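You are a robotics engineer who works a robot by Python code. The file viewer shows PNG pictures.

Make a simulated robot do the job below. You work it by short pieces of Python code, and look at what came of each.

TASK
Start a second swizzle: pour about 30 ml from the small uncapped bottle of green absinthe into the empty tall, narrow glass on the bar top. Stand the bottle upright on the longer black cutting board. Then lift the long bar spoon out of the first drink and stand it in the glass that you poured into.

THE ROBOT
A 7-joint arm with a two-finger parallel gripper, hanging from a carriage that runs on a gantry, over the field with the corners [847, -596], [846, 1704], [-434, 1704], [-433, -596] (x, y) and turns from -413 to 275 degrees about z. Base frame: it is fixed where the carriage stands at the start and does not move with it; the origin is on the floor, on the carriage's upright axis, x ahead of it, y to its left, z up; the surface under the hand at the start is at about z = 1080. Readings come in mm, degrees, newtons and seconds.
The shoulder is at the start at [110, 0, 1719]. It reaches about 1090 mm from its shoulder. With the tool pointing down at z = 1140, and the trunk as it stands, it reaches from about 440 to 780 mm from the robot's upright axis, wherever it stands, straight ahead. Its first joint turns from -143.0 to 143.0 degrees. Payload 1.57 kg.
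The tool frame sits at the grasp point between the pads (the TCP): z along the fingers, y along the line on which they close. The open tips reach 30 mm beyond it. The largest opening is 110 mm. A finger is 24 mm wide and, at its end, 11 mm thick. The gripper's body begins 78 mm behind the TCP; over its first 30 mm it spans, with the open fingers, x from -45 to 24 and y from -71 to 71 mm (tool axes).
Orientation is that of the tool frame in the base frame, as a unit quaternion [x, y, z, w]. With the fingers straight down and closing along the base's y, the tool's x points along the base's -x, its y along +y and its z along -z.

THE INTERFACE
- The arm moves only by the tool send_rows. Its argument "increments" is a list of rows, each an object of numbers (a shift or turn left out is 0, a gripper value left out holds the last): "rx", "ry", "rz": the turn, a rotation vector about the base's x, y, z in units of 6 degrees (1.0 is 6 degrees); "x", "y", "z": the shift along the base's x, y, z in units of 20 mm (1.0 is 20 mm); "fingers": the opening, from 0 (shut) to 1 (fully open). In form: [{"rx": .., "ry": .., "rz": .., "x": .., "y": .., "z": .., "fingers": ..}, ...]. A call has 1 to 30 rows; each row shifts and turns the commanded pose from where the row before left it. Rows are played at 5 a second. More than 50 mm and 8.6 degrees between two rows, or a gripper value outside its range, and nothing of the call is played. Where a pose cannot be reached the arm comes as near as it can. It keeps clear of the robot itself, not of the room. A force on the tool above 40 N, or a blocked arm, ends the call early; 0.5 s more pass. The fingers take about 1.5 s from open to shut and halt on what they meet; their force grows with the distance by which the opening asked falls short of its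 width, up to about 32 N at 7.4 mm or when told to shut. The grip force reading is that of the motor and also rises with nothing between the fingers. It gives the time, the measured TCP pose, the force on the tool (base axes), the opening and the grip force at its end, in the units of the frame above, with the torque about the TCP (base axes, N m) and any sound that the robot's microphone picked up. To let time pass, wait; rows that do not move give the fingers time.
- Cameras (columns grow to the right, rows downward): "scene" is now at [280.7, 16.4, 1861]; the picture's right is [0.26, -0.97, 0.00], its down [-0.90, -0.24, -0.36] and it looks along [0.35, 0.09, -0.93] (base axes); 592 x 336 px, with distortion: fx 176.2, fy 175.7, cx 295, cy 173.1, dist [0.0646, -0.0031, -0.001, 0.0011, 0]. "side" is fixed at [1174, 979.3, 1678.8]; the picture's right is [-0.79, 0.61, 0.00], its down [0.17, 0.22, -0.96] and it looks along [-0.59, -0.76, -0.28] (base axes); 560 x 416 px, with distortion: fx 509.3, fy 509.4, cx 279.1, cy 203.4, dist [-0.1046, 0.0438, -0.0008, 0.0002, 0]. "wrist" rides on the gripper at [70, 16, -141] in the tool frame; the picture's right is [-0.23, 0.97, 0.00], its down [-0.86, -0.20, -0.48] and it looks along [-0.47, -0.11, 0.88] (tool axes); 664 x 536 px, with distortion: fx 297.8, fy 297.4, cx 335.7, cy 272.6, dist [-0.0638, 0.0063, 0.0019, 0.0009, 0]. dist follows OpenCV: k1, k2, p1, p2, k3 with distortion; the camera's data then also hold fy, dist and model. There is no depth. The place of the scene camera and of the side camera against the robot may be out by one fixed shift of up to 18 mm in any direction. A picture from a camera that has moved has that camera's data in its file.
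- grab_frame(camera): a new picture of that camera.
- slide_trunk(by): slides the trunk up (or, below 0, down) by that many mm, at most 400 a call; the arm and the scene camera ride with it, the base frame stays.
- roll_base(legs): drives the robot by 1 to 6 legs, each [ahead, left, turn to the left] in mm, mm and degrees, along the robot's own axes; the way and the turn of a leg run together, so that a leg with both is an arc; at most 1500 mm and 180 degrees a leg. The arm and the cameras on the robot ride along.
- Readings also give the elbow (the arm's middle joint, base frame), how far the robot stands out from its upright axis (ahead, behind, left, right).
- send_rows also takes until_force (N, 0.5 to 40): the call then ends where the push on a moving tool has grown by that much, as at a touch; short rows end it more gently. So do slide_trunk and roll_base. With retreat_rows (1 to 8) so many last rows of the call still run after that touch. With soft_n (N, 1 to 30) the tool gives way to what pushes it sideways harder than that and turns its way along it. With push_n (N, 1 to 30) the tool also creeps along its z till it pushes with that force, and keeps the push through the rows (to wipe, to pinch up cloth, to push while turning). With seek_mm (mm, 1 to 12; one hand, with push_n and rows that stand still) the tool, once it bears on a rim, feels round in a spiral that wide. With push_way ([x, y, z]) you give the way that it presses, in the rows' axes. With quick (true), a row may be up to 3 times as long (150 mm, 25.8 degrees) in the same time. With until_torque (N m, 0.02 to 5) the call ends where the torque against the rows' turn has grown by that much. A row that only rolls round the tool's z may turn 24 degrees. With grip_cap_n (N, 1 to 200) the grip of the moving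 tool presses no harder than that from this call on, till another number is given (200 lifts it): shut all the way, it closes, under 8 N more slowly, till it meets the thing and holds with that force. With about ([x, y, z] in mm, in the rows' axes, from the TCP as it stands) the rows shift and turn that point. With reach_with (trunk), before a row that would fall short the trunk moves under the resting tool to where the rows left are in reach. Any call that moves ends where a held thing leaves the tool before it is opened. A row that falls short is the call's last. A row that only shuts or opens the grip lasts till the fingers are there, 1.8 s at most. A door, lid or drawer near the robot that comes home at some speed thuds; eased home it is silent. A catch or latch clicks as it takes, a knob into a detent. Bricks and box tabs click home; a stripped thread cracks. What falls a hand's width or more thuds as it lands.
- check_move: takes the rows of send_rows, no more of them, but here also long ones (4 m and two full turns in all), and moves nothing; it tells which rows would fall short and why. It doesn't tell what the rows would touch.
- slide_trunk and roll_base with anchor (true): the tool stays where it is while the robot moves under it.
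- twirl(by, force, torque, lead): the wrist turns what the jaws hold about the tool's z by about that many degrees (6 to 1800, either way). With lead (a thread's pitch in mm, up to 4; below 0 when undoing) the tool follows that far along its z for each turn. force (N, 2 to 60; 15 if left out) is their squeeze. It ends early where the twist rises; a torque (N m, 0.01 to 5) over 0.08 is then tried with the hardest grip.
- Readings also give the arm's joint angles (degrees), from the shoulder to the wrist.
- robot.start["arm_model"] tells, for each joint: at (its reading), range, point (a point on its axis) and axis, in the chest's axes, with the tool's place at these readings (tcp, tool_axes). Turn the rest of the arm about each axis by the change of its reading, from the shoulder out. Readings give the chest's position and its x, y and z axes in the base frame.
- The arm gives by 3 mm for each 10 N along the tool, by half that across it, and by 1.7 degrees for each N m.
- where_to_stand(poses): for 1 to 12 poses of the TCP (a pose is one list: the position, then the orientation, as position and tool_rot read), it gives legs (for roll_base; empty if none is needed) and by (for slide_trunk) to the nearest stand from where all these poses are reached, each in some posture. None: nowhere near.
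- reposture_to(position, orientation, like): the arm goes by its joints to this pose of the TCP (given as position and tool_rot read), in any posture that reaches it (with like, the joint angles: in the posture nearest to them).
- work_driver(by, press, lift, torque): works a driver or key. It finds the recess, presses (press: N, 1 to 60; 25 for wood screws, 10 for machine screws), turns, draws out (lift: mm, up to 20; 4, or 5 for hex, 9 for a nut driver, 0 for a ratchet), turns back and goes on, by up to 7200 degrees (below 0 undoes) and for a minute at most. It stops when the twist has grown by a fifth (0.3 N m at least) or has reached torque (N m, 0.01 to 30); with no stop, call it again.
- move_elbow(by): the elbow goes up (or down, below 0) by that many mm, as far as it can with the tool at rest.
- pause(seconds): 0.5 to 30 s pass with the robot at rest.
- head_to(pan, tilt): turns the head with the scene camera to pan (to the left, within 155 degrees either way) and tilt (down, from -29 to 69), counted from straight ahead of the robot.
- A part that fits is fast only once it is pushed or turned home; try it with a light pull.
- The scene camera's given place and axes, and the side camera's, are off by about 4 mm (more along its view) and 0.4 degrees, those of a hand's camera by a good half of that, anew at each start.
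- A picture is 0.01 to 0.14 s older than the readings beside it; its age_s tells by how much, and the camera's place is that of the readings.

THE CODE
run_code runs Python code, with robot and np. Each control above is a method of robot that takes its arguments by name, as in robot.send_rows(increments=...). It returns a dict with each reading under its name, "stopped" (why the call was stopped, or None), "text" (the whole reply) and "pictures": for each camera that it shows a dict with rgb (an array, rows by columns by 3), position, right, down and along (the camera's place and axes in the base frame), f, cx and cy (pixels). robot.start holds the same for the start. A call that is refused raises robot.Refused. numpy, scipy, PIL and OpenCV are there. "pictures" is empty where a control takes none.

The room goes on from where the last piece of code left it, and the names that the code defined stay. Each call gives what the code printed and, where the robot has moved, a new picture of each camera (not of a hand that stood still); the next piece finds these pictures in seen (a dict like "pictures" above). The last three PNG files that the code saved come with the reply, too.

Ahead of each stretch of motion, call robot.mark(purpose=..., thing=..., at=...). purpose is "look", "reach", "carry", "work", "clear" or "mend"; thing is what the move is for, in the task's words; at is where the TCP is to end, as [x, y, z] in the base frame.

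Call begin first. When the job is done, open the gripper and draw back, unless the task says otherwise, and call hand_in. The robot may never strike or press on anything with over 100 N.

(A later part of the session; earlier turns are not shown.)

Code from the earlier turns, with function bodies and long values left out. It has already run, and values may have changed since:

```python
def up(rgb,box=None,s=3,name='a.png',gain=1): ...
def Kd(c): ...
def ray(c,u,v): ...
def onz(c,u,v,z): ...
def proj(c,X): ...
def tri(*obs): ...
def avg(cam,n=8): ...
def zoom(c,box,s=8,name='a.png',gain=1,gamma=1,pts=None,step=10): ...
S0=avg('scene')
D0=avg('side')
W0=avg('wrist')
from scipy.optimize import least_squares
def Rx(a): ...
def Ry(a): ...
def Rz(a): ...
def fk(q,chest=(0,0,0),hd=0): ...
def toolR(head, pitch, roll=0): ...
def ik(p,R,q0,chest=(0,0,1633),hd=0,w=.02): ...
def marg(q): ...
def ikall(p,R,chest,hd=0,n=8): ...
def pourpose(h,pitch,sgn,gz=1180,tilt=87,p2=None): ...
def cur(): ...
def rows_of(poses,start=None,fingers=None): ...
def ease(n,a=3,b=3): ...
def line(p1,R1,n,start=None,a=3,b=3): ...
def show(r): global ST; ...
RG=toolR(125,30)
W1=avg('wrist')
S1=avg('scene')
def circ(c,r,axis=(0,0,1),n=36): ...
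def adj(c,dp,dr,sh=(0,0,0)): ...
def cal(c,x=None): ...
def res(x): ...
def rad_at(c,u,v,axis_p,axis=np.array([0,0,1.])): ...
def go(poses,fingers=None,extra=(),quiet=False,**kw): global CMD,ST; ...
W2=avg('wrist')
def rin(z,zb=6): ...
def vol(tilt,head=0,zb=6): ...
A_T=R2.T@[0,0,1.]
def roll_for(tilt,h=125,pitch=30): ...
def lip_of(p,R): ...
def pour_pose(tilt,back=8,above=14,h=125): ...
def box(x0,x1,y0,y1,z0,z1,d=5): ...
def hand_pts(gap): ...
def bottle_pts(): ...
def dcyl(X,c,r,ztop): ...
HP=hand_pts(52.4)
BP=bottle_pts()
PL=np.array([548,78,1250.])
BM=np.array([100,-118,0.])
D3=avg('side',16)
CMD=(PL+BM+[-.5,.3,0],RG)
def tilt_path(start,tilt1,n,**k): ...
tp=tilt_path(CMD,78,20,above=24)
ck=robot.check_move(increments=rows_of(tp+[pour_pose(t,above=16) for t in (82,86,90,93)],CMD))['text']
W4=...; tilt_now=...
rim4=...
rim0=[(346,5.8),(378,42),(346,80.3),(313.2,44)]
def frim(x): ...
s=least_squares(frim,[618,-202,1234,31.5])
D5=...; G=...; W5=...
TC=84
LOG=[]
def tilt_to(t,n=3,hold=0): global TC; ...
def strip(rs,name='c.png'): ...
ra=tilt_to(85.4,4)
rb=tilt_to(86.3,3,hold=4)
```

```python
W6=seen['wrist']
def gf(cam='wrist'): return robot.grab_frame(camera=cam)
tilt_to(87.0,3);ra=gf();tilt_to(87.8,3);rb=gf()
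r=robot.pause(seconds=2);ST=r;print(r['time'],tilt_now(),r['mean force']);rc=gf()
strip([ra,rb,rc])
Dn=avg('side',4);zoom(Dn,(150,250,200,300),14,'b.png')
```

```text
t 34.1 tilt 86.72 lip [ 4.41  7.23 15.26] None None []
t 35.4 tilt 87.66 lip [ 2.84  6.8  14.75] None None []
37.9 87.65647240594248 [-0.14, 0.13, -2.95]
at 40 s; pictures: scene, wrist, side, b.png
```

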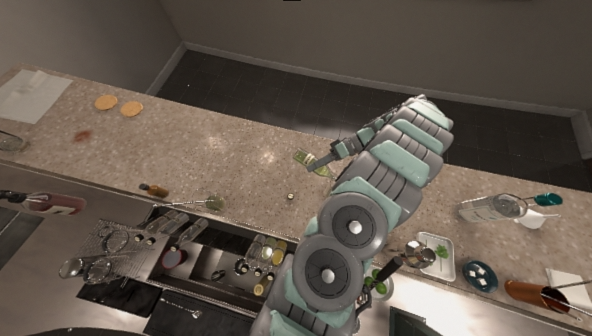

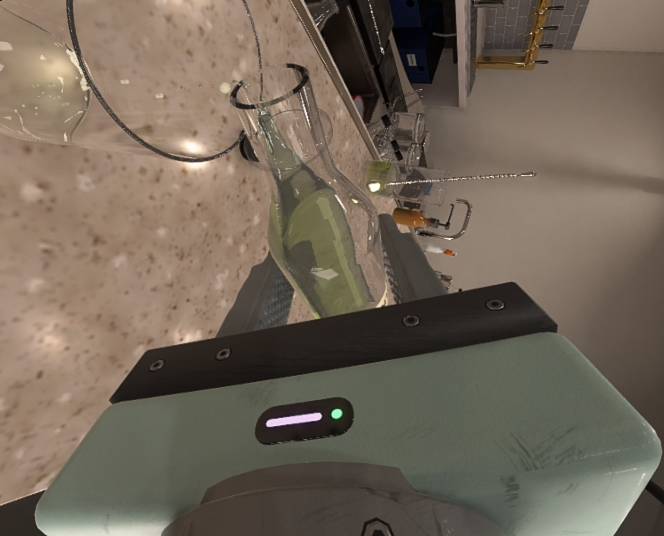

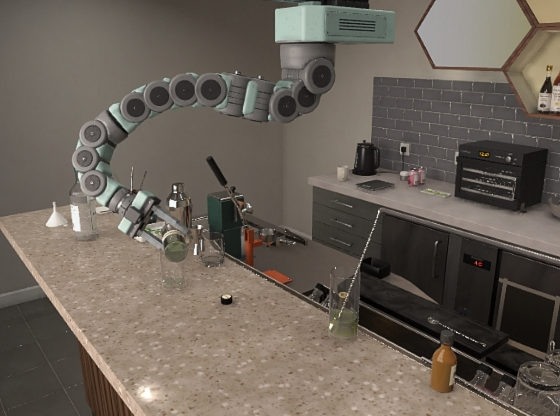

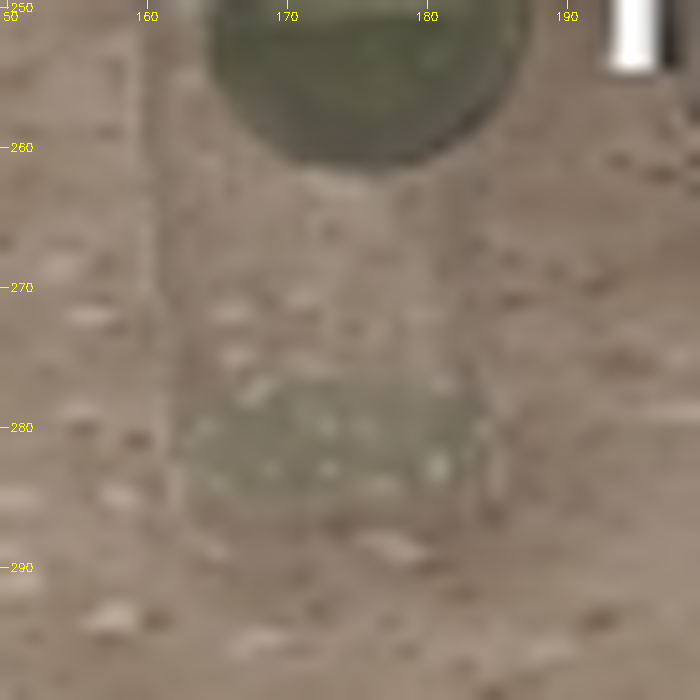

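View /workdir/runs/start0/c.png

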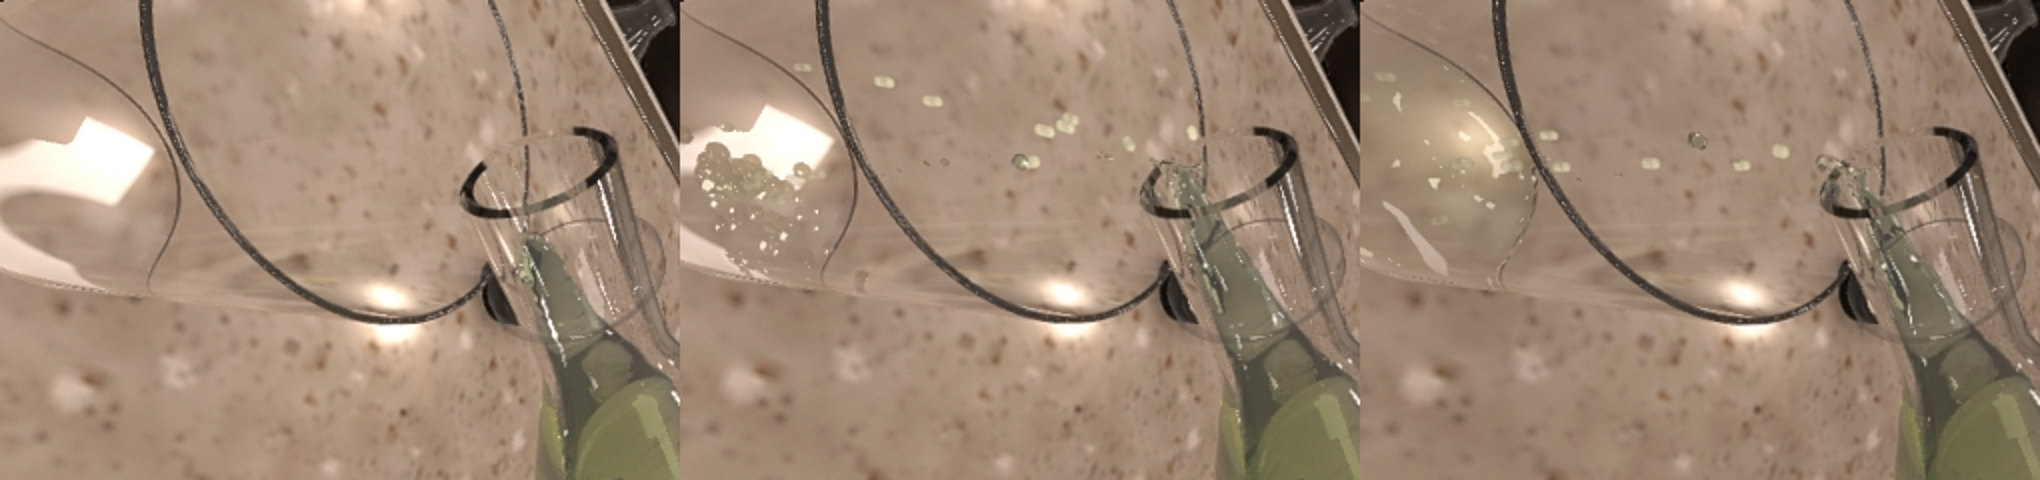

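```python
W7=seen['wrist']
tilt_to(89.0,6);ra=gf()
r=robot.pause(seconds=4);ST=r;print(r['time'],tilt_now(),r['mean force']);rb=gf()
r=robot.pause(seconds=6);ST=r;print(r['time'],tilt_now(),r['mean force']);rc=gf()
D8=avg('side',6)
strip([ra,rb,rc],'s1.png')
zoom(D8,(150,250,200,300),14,'b.png')
zoom(rc['pictures']['wrist'],(0,0,140,160),6,'a.png')
```

```text
t 44.1 tilt 88.94 lip [ 3.29  6.87 14.75] None None []
48.6 88.91123556400159 [0.06, -0.03, -2.75]
55.2 88.91123556400159 [-0.01, -0.15, -2.69]
at 55 s; pictures: scene, wrist, side, b.png, a.png
```

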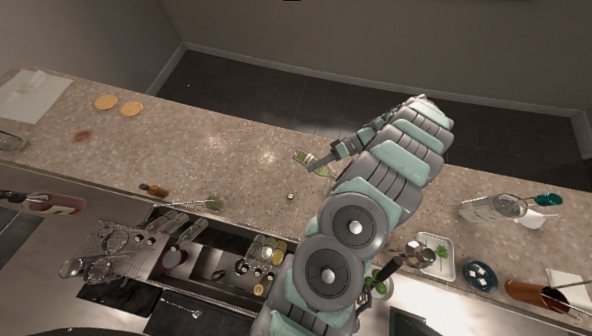

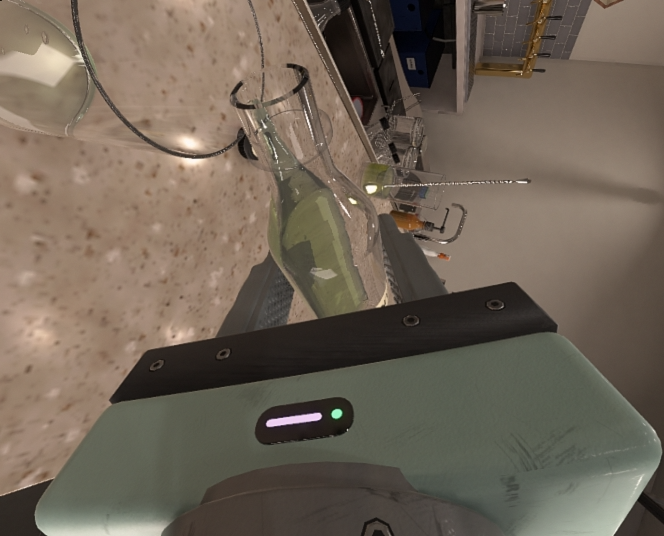

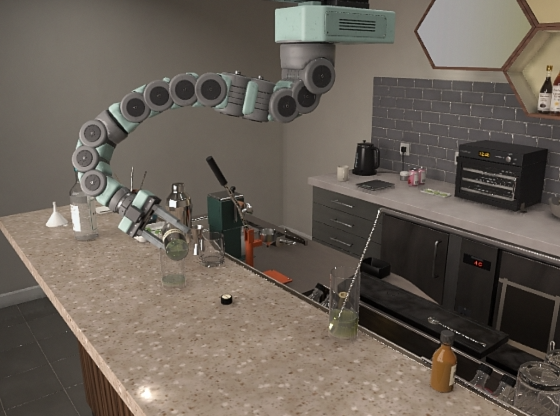

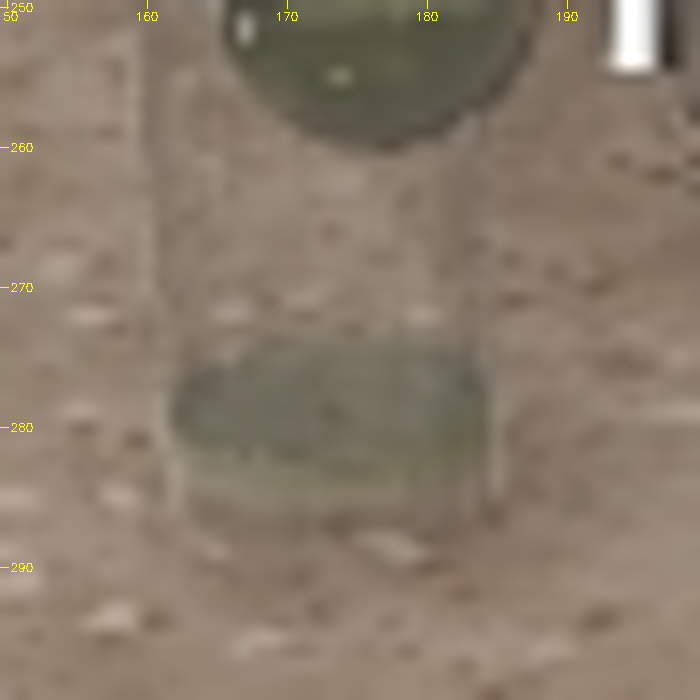

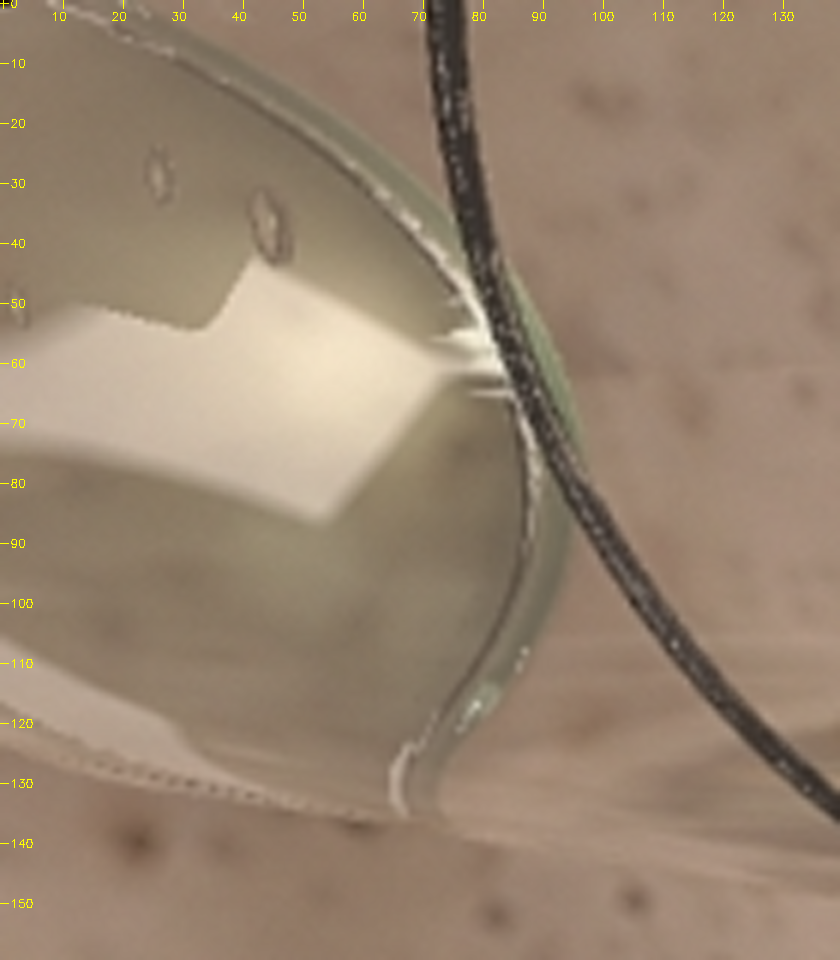

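```python
W8=avg('wrist');D8=avg('side',16)
def hitcyl(c,u,v,cen,rad):
    o,r=ray(c,u,v);d=o[:2]-cen[:2];a=r[:2]@r[:2];b=2*d@r[:2];cc=d@d-rad**2
    t=(-b+np.sqrt(b*b-4*a*cc))/2/a;return o+t*r
c=cal(W8)
for a,b in(((87,88),(95,88)),((85.5,100),(92,100)),((50,22.7),(50,15.5)),((30,10),(30,3.3))):
    za,zb=hitcyl(c,*a,G,30.7)[2],hitcyl(c,*b,G,30.7)[2];print(za,zb,(zb-za),(zb-za)*np.pi*30.7**2/1000)
rat=D8['rgb']/D5['rgb'];rat/=np.median(rat[295:310,160:190],axis=(0,1))
for y in range(270,292): print(y,rat[y,170:177].mean(0))
for z in (1088,1092,1100,1104):
    pp=proj(cal(D8),circ([G[0],G[1],z],30.7,n=90));print(z,pp.min(0),pp.max(0))
zoom(dict(rgb=np.clip((rat-.6)*550,0,255)),(150,260,200,300),14,'b.png')
print(vol(86.8)-vol(88.92))
```

```text
1095.0473969189043 1105.324876859469 10.277479940564717 30.430792412114858
1094.9960026148588 1103.422937132301 8.426934517442305 24.951476086917232
1095.5559326309049 1104.8701357271907 9.314203096285837 27.57860706578792
1095.9617493625565 1107.0461331746083 11.084383812051783 32.819969948997056
code26:9: RuntimeWarning: divide by zero encountered in divide
  rat=D8['rgb']/D5['rgb'];rat/=np.median(rat[295:310,160:190],axis=(0,1))
code26:9: RuntimeWarning: invalid value encountered in divide
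  rat=D8['rgb']/D5['rgb'];rat/=np.median(rat[295:310,160:190],axis=(0,1))
270 [0.99 0.99 0.99]
271 [0.98 0.98 0.98]
272 [0.98 0.98 0.98]
273 [0.95 0.97 0.97]
274 [0.88 0.91 0.91]
275 [0.82 0.87 0.86]
276 [0.77 0.82 0.8 ]
277 [0.79 0.84 0.81]
278 [0.91 0.98 0.97]
279 [0.85 0.91 0.89]
280 [0.88 0.95 0.93]
281 [0.89 0.97 0.94]
282 [0.9  0.98 0.94]
283 [0.95 1.02 0.95]
284 [0.96 1.01 0.94]
285 [1.   1.04 0.99]
286 [0.99 1.01 0.98]
287 [0.97 0.98 0.96]
288 [0.97 0.97 0.97]
289 [0.98 0.97 0.97]
290 [0.98 0.97 0.97]
291 [0.99 0.98 0.98]
1088 [161.6  277.59] [184.12 287.05]
1092 [161.5  276.29] [184.03 285.7 ]
1100 [161.28 273.67] [183.86 282.99]
1104 [161.18 272.36] [183.78 281.64]
28.90368995165133
at 55 s; pictures: b.png
```

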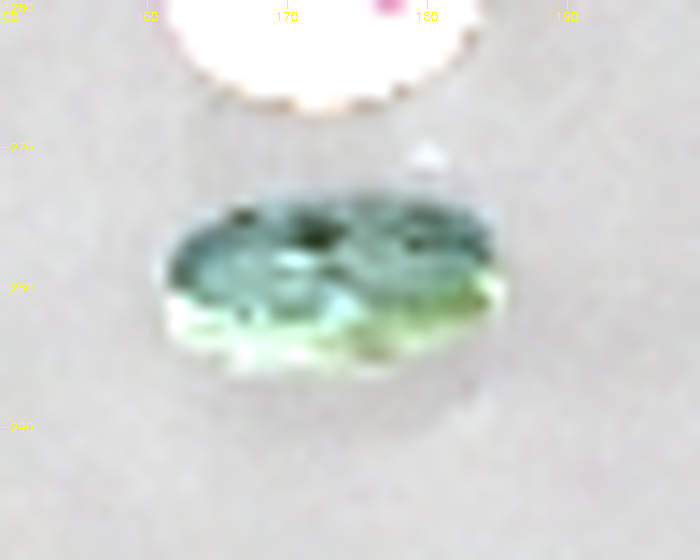

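```python
PU=np.array([648,-40,1252.])
P80,_=pour_pose(80,above=21,back=7);r80=roll_for(80)
back=[pour_pose(87.5,above=15.5,back=7),pour_pose(84.5,above=17,back=7),pour_pose(80,above=21,back=7)]
back+=[(PU+(P80-PU)*(1-s)**1.5,toolR(125,30,-r80*(1-s))) for s in np.clip(ease(15,0,4),0,1)]
print(min(dcyl(p+HP@R.T,G,33,G[2]) for p,R in back),min(dcyl(p+BP@R.T,G,33,G[2]) for p,R in back))
robot.mark(purpose="work",thing="end the pour: tilt the absinthe bottle upright",at=PU.tolist())
r=go(back)
W9=avg('wrist');D9=avg('side');S9=avg('scene')
zoom(S9,(320,215,440,336),7,'a.png');zoom(S1,(340,205,480,320),7,'b.png')
up(np.hstack([D3['rgb'][215:300,150:215],D9['rgb'][215:300,150:215]]),s=9,name='c.png')
```

```text
14.717840292757554 13.389539974864661
time: 59.0
position: [649.5, -38.8, 1252.5]
tool_rot: [0.399, 0.767, 0.233, -0.445]
ft_force: [-0.3, 0.8, -1.6]
ft_torque: [0.03, -0.03, -0.01]
finger_gap: 52.4
gripper_force: 31.6
joint angles: [-13.2, 35.2, 22.3, -12.6, 16.1, -35.0, 26.6]
elbow: [649.1, -217.3, 1561.2]
joints allow a turn about the tool's z of: [140.0, -190.0]
trunk travel left (down, up): [-572.0, 23.0]
robot x, y, heading: [100.3, -118.9, 0.3]
stands out: [737.0, 140.0, 127.0, 199.0]
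chest position: [99.4, -118.6, 1633.6]
chest axes: [[1.0, 0.0, -0.0002], [0.0, 1.0, 0.0], [0.0002, 0.0, 1.0]]
head pan, tilt: [15.1, 68.8]
err [1.5 1.2 0.5] [ 0.33  0.07 -0.04]
at 60 s; pictures: scene, wrist, side, a.png, b.png, c.png
```

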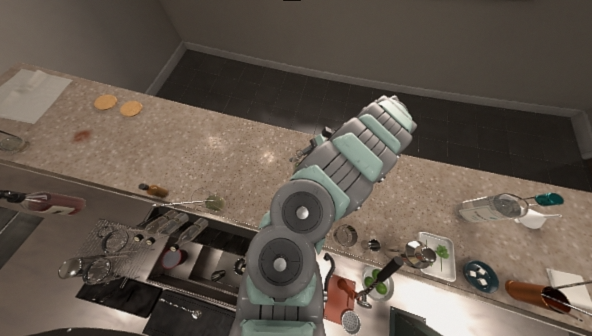

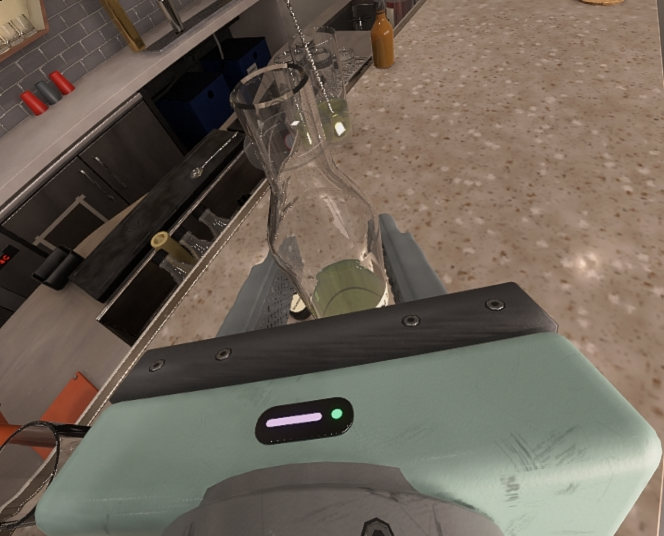

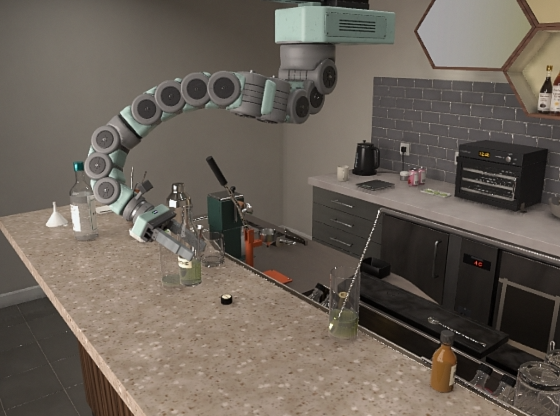

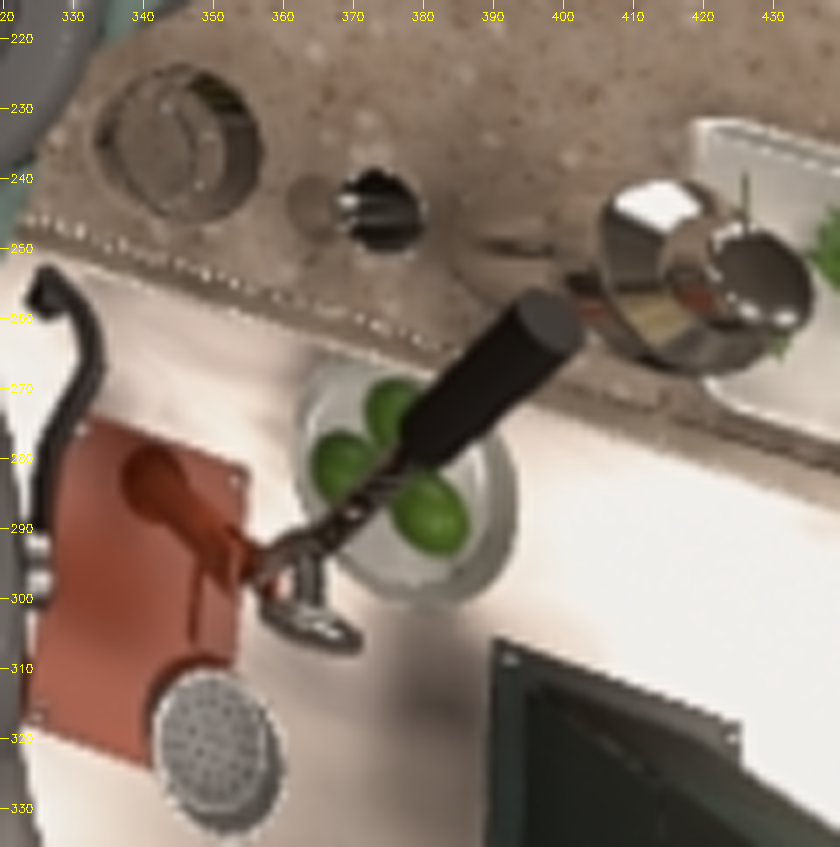

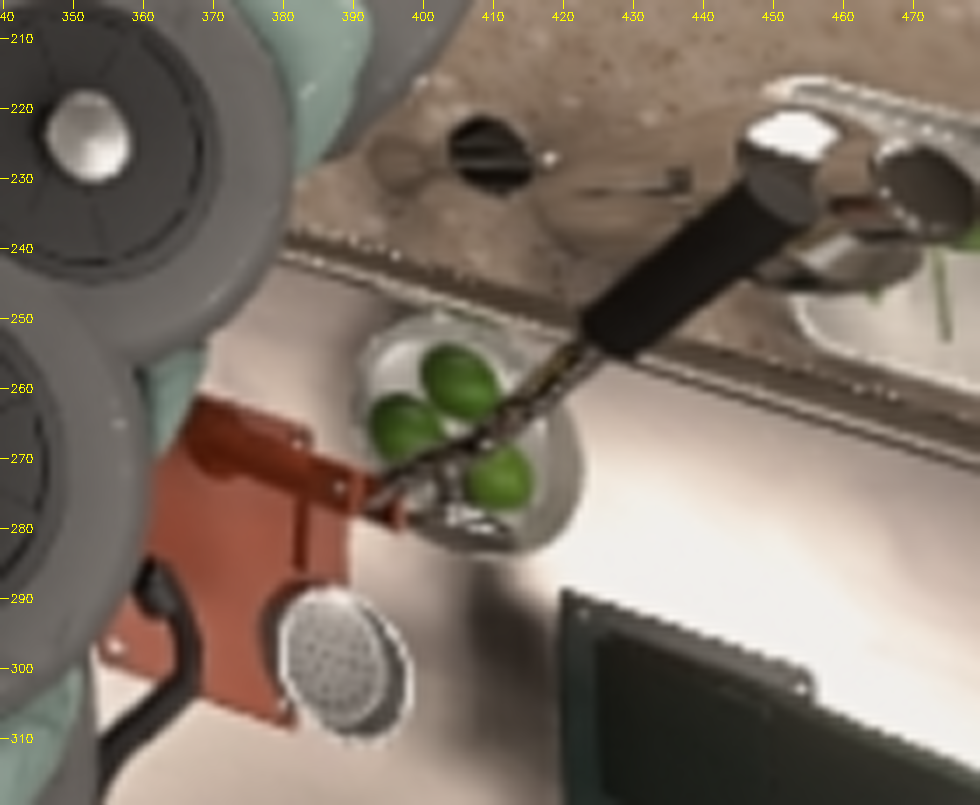

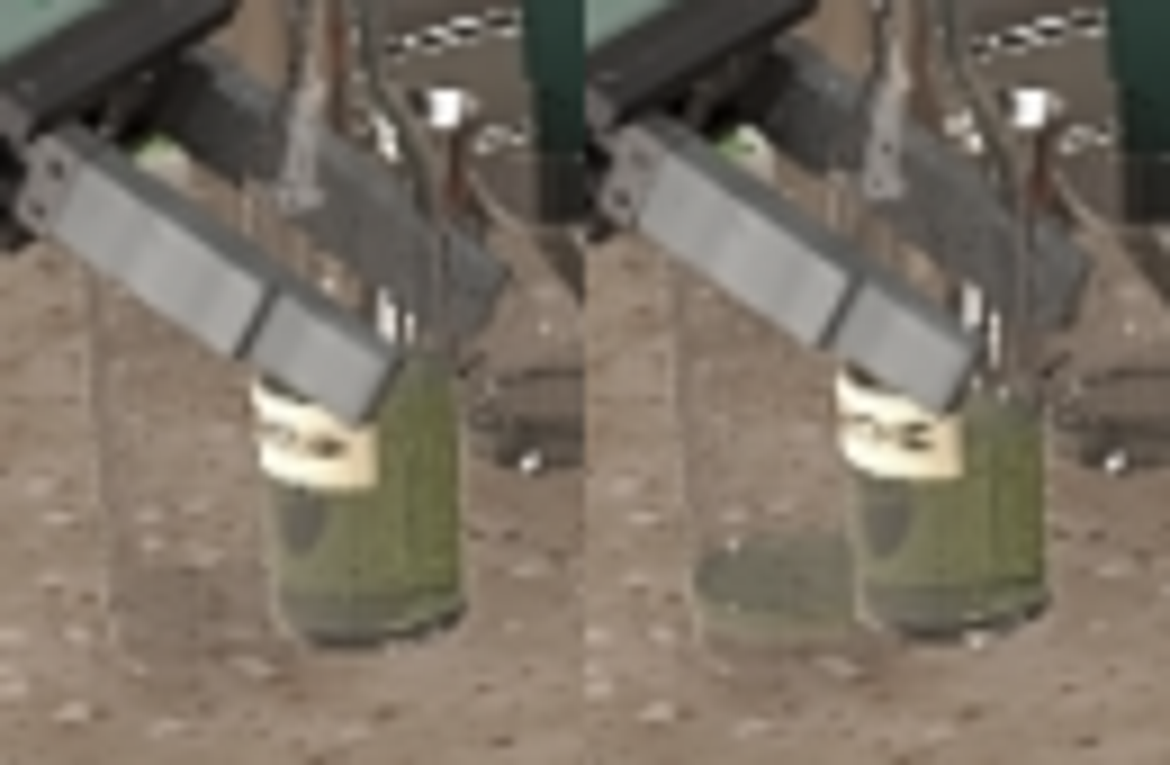

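```python
print('lever',tri((cal(D9),209,158),(cal(S9),398,260.5),(cal(S1),451,232)))
print('shaker top',tri((cal(D0),177.5,184),(cal(S9),428,254)))
print('board',[onz(cal(W1),u,v,942).round() for u,v in((91,336),(60,308),(217,138),(254.5,144.5))])
print('spoon top',tri((cal(D0),378.5,210),(cal(S0),210,182.7),(cal(W4),554,123),(cal(W5),545,155)))
zoom(W5,(360,130,560,210),7,'a.png');zoom(W4,(365,105,565,195),7,'b.png');zoom(W2,(300,0,410,200),5,'c.png')
SPT=np.array([373,305,1369.]);SD=np.array([-.318,.147,.937]);DG=np.array([179,-477,0.])
for b in ((-420,0),(-390,0),(-360,0),(-390,60),(-360,60)):
    ch=(*b,1633);out=[]
    q=np.array(ST['joint angles'])
    for p,R in (([-16,80,1037],toolR(155,30)),(np.array([-16,80,1050])-90*toolR(155,30)[:,2],toolR(155,30)),(SPT-55*SD,toolR(155,138)),(SPT-55*SD+[-25,12,165],toolR(155,138)),(SPT-55*SD+DG+[-25,12,165],toolR(155,138)),(SPT-55*SD+DG,toolR(155,138))):
        q,e=ik(np.array(p,float),R,q,ch,w=.01);out.append((q.round().astype(int).tolist(),round(float(e))))
    print(b,out)
```

```text
lever (array([ 406.1, -344.4, 1387.2]), [0.5, 0.8, 1.2])
shaker top (array([ 451.9, -475.1, 1287.2]), [0.3, 0.3])
board [array([  52., -153.,  942.]), array([ -88., -150.,  942.]), array([-89., 411., 942.]), array([ 52., 410., 942.])]
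spoon top (array([ 371.7,  303.8, 1374.6]), [4.8, 0.9, 1.0, 3.9])
(-420, 0) [([-6, 25, 6, -10, 18, -32, 9], 0), ([8, 25, -1, -5, 17, -38, 17], 0), ([-26, 21, -11, 12, -53, -30, 56], 0), ([-25, 26, -14, 14, -55, -36, 46], 0), ([10, 30, -2, 8, -15, -25, 18], 0), ([8, 30, 0, -1, -21, -13, 28], 8)]
(-390, 0) [([-24, 25, 18, -11, 17, -31, 1], 0), ([2, 28, 3, -10, 15, -34, 10], 0), ([-13, 20, -22, 12, -66, -31, 57], 0), ([-19, 25, -21, 15, -64, -37, 45], 0), ([23, 27, -12, 12, -22, -28, 18], 0), ([17, 25, -7, 7, -21, -20, 23], 0)]
(-360, 0) [([-35, 25, 24, -12, 16, -31, -3], 0), ([-19, 28, 18, -11, 9, -33, 3], 0), ([-76, 18, 27, 14, -12, -32, 57], 0), ([-83, 25, 29, 14, -25, -35, 42], 0), ([-23, 26, 23, 13, 3, -28, 8], 0), ([-15, 22, 17, 10, 2, -21, 14], 0)]
(-390, 60) [([-15, 25, 16, -11, 12, -32, -1], 0), ([11, 27, 1, -9, 11, -35, 8], 0), ([-13, 17, -21, 17, -68, -30, 43], 0), ([-15, 22, -23, 18, -72, -36, 34], 0), ([24, 28, -9, 11, -15, -27, 14], 0), ([17, 26, -3, 5, -14, -17, 17], 0)]
(-360, 60) [([-26, 25, 23, -12, 11, -31, -6], 0), ([-7, 28, 14, -11, 6, -34, 1], 0), ([-61, 14, 24, 21, -7, -36, 55], 0), ([-76, 20, 33, 19, -8, -39, 41], 0), ([-14, 27, 20, 12, 5, -28, 4], 0), ([-6, 23, 14, 9, 3, -20, 8], 0)]
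at 60 s; pictures: a.png, b.png, c.png
```

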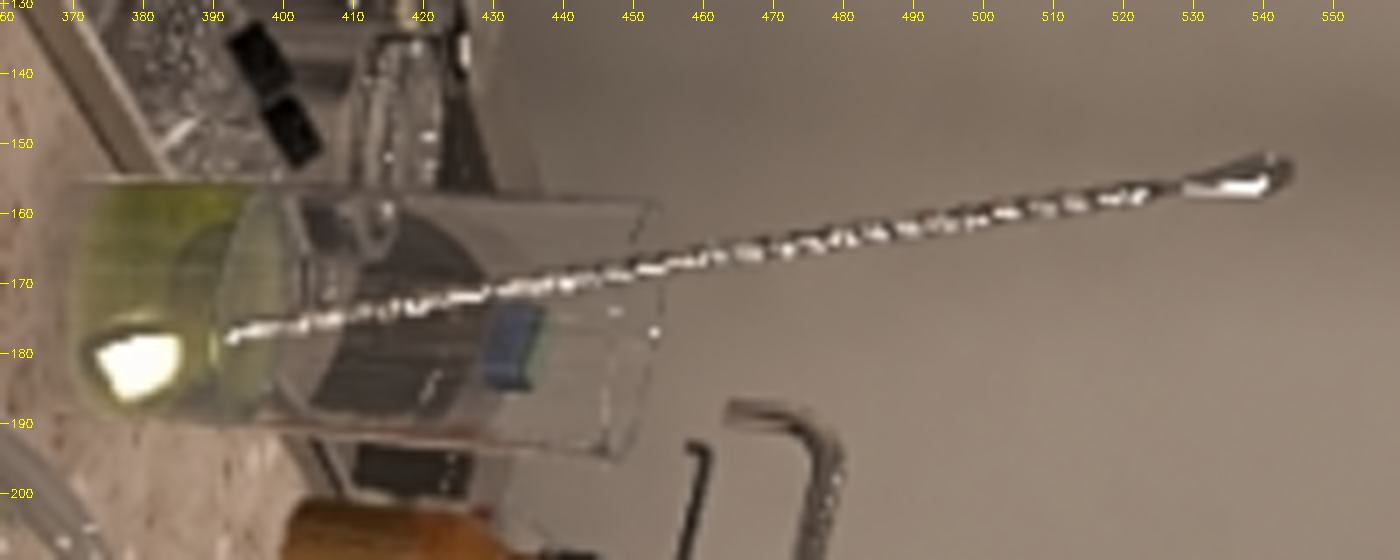

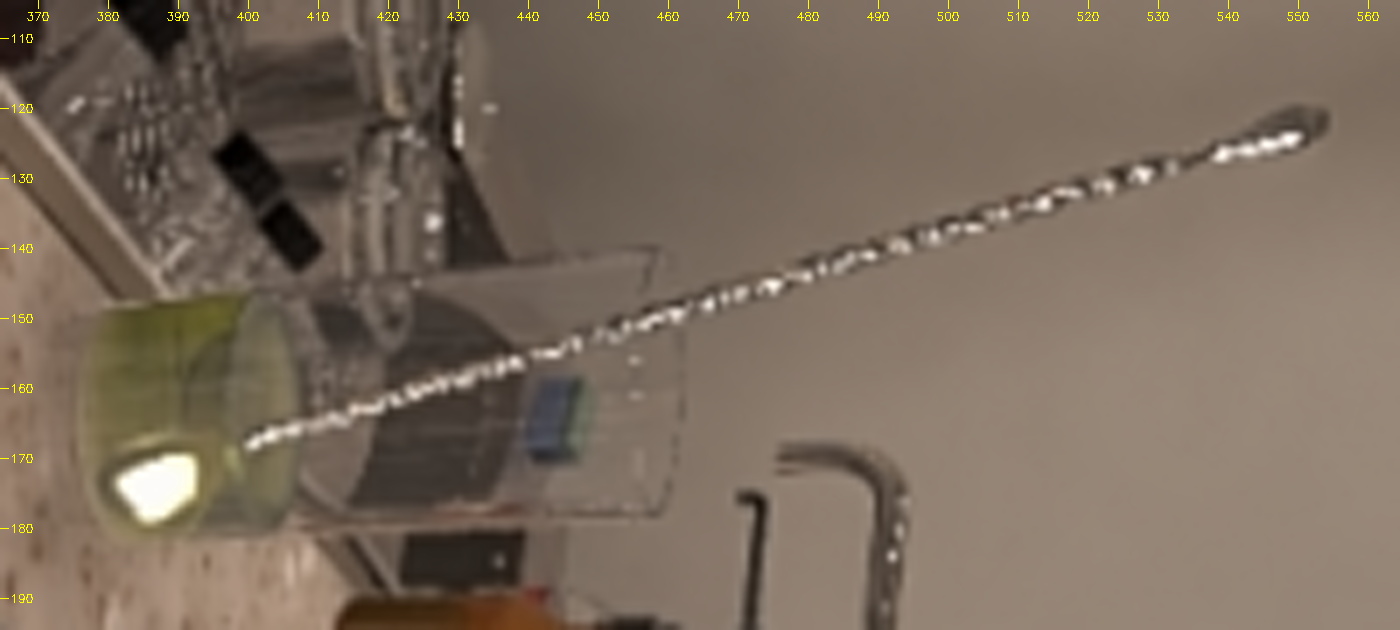

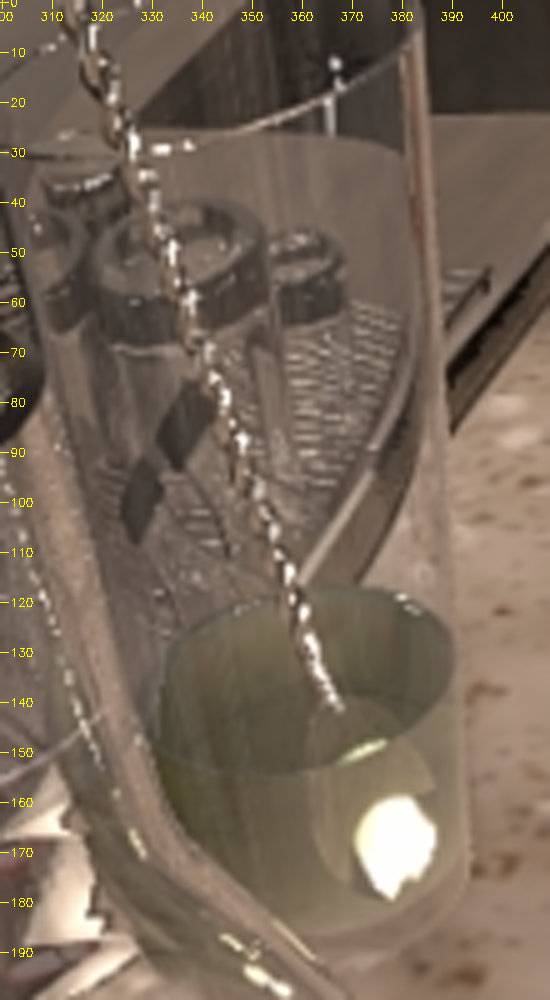

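```python
PB=np.array([-17,85,1037.]);RB=toolR(155,30)
robot.mark(purpose="carry",thing="absinthe bottle to the longer black cutting board",at=PB.tolist())
c0=np.array(ST['chest position'])
r=robot.roll_base(legs=[[-485,170,0]]);show(r)
CMD=(CMD[0]+(np.array(r['chest position'])-c0)*[1,1,0],CMD[1]);print(CMD[0])
def bez(P,s):
    P=[np.array(p,float) for p in P]
    while len(P)>1: P=[a+(b-a)*s for a,b in zip(P,P[1:])]
    return P[0]
down=[(bez([CMD[0],PB+[15,4,95],PB+[0,0,16]],s),toolR(125+30*min(1,1-(1-s)**2),30)) for s in ease(14,3,3)]
print(robot.check_move(increments=rows_of(down+[(PB-[0,0,10],RB)],CMD))['text'])
W10=avg('wrist');S10=avg('scene')
zoom(W10,(0,0,664,400),2,'a.png',gamma=.8,step=50,pts=proj(cal(W10),circ([-17,85,942],26)))
zoom(S10,(0,0,592,336),3,'b.png',gamma=.8,step=50,pts=proj(cal(S10),circ([-17,85,942],26)))
```

```text
time: 62.7
position: [159.8, 130.2, 1252.8]
tool_rot: [0.398, 0.768, 0.234, -0.444]
ft_force: [-0.3, -0.9, -2.4]
ft_torque: [0.0, 0.0, 0.0]
finger_gap: 52.4
gripper_force: 32.0
joint angles: [-13.2, 35.1, 22.2, -12.5, 16.3, -35.1, 26.5]
elbow: [158.8, -42.3, 1559.0]
trunk travel left (down, up): [-572.0, 23.0]
robot x, y, heading: [-384.2, 49.5, 0.0]
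stands out: [738.0, 140.0, 126.0, 199.0]
chest position: [-388.9, 50.7, 1633.3]
chest axes: [[1.0, 0.0014, -0.0002], [-0.0014, 1.0, 0.0], [0.0002, 0.0, 1.0]]
head pan, tilt: [15.1, 68.8]
[ 159.7  129.3 1252. ]
every row is in reach
at 63 s; pictures: scene, wrist, side, a.png, b.png
```

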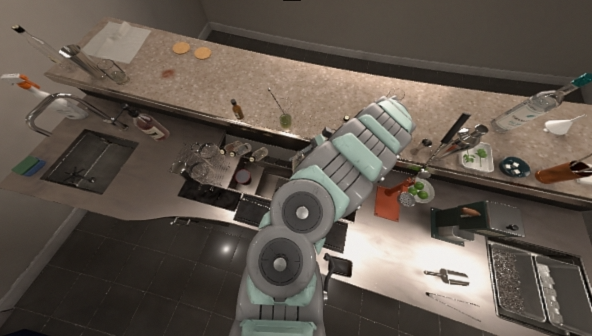

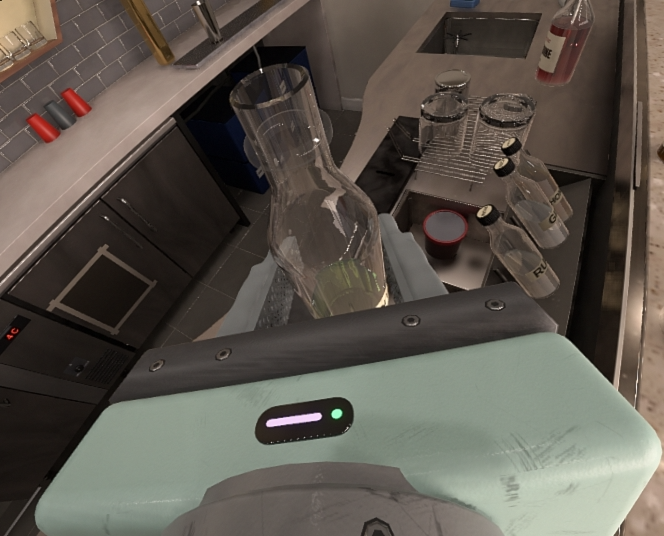

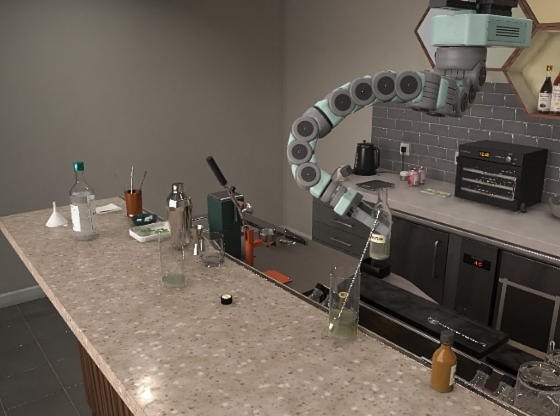

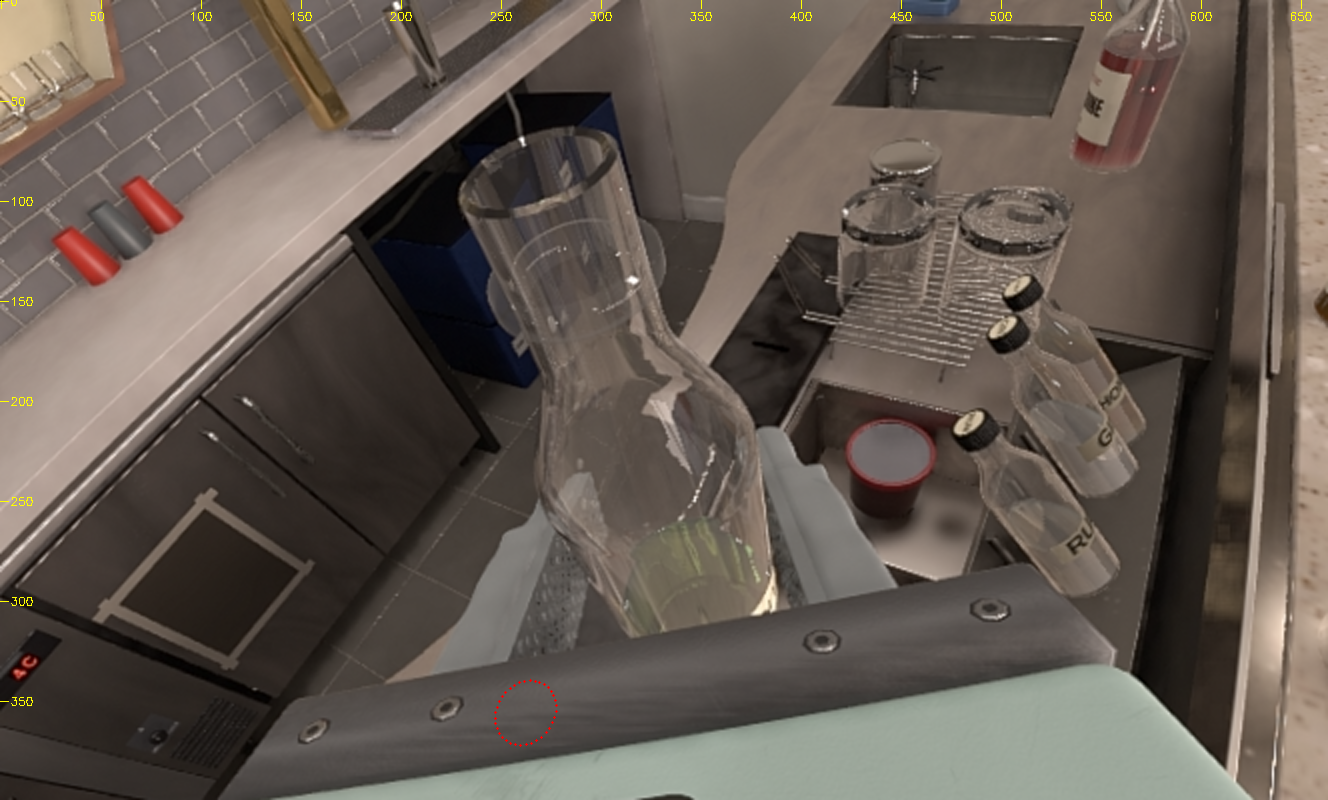

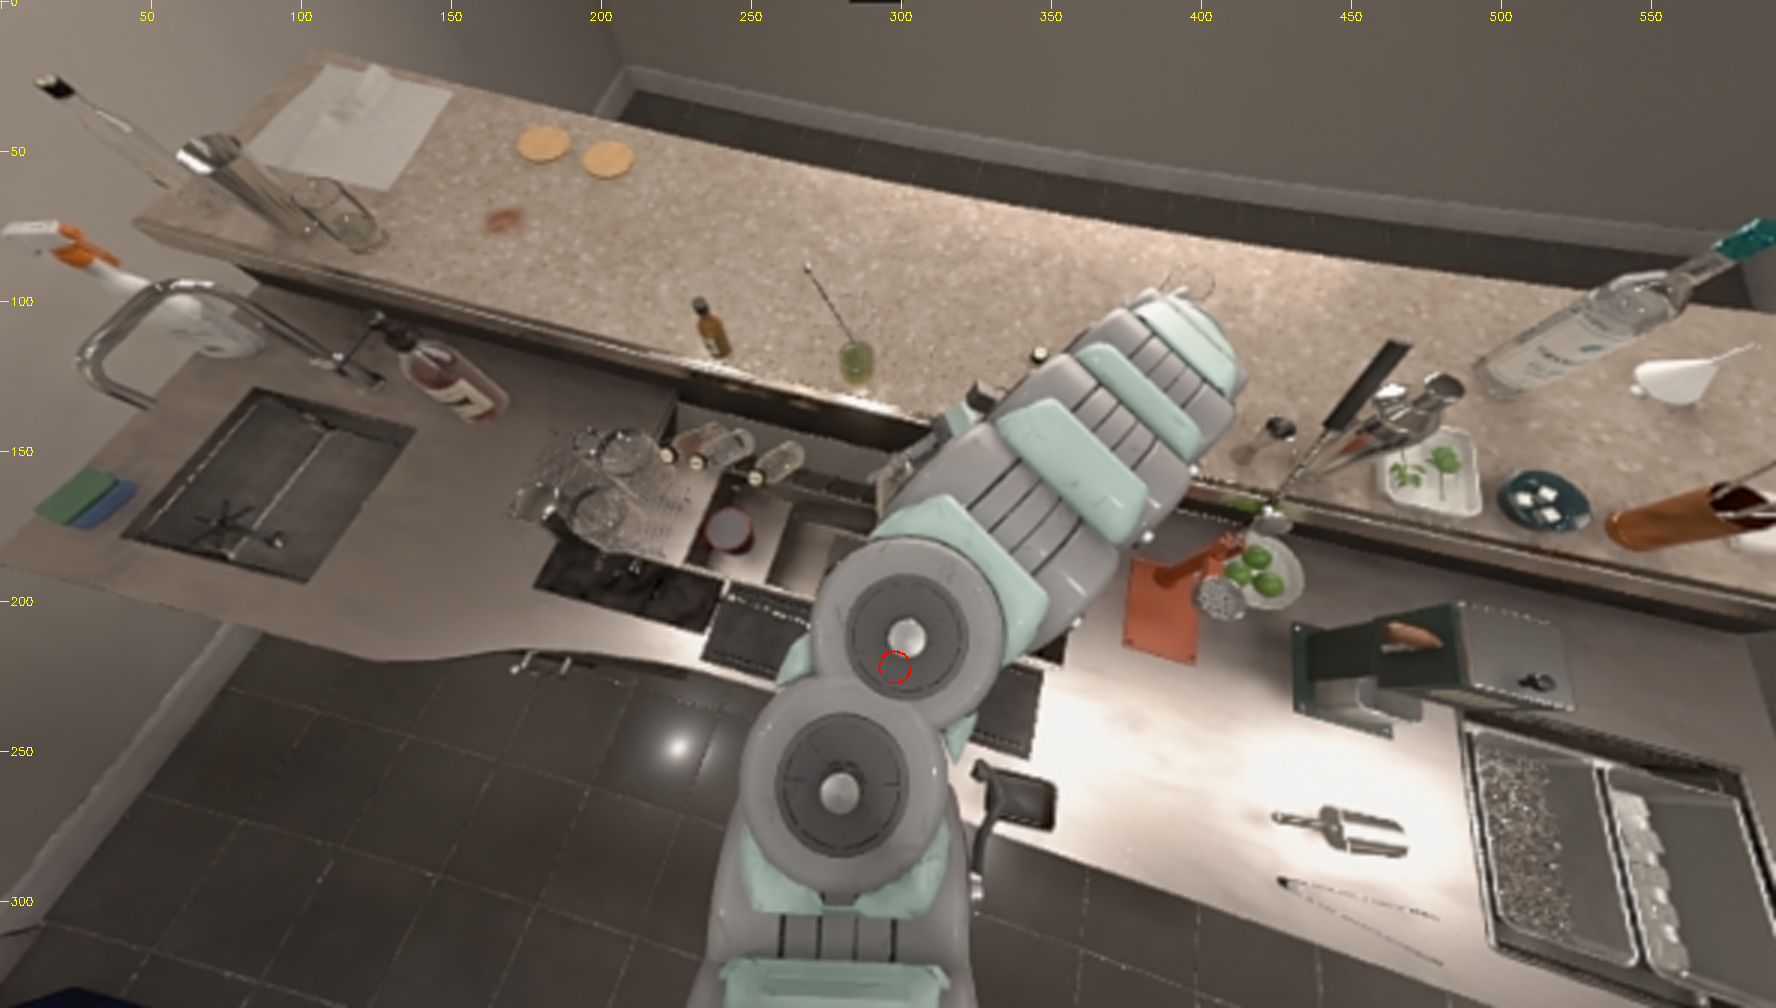

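```python
r=go(down)
if not r['stopped']:
    r=go(line(PB-[0,0,10],RB,13,CMD,0,0),until_force=2.5)
    r=robot.pause(seconds=.6);show(r)
D11=avg('side');zoom(D11,(340,200,470,335),7,'a.png',gamma=.7)
```

```text
time: 65.9
position: [-16.7, 87.4, 1053.3]
tool_rot: [0.186, 0.844, 0.113, -0.49]
ft_force: [0.1, -0.2, -2.2]
ft_torque: [0.04, -0.02, -0.04]
finger_gap: 52.4
gripper_force: 32.1
joint angles: [-20.1, 26.0, 18.9, -11.7, 11.0, -31.5, -2.0]
elbow: [131.8, 22.7, 1392.0]
joints allow a turn about the tool's z of: [170.0, -180.0]
trunk travel left (down, up): [-572.0, 23.0]
robot x, y, heading: [-384.5, 49.6, 0.0]
stands out: [654.0, 140.0, 121.0, 129.0]
chest position: [-389.2, 50.8, 1633.1]
chest axes: [[1.0, 0.0014, -0.0002], [-0.0014, 1.0, 0.0], [0.0002, 0.0, 1.0]]
head pan, tilt: [15.1, 68.8]
err [0.3 2.4 0.3] [ 0.6   0.14 -0.14]
time: 68.4
position: [-18.7, 87.6, 1038.2]
tool_rot: [0.186, 0.844, 0.113, -0.49]
ft_force: [-0.3, -0.5, -3.5]
ft_torque: [0.02, 0.02, 0.02]
finger_gap: 52.4
gripper_force: 31.7
joint angles: [-19.5, 24.8, 17.8, -10.6, 13.6, -32.0, -1.9]
elbow: [125.6, 23.9, 1376.7]
joints allow a turn about the tool's z of: [170.0, -200.0]
trunk travel left (down, up): [-571.0, 24.0]
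robot x, y, heading: [-384.5, 49.6, 0.0]
stands out: [653.0, 140.0, 119.0, 128.0]
chest position: [-389.2, 50.8, 1633.1]
chest axes: [[1.0, 0.0014, -0.0001], [-0.0014, 1.0, 0.0], [0.0001, 0.0, 1.0]]
head pan, tilt: [15.1, 68.8]
stopped in row 10: the force on the tool changed by as much as was asked; the commanded pose now lies on the row's line, as far along as the tool got
err [0. 0. 0.] [0. 0. 0.]
time: 69.0
position: [-18.3, 87.9, 1037.9]
tool_rot: [0.187, 0.844, 0.113, -0.49]
ft_force: [-0.6, 0.1, -0.7]
mean force: [-0.13, -0.18, -1.74]
ft_torque: [-0.01, 0.01, -0.04]
finger_gap: 52.4
gripper_force: 31.7
joint angles: [-19.5, 24.7, 17.7, -10.5, 13.8, -32.1, -1.7]
elbow: [125.3, 24.2, 1375.6]
trunk travel left (down, up): [-571.0, 24.0]
robot x, y, heading: [-384.5, 49.6, 0.0]
stands out: [654.0, 140.0, 119.0, 128.0]
chest position: [-389.2, 50.8, 1633.1]
chest axes: [[1.0, 0.0014, -0.0001], [-0.0014, 1.0, 0.0], [0.0001, 0.0, 1.0]]
head pan, tilt: [15.1, 68.8]
at 69 s; pictures: scene, wrist, side, a.png
```

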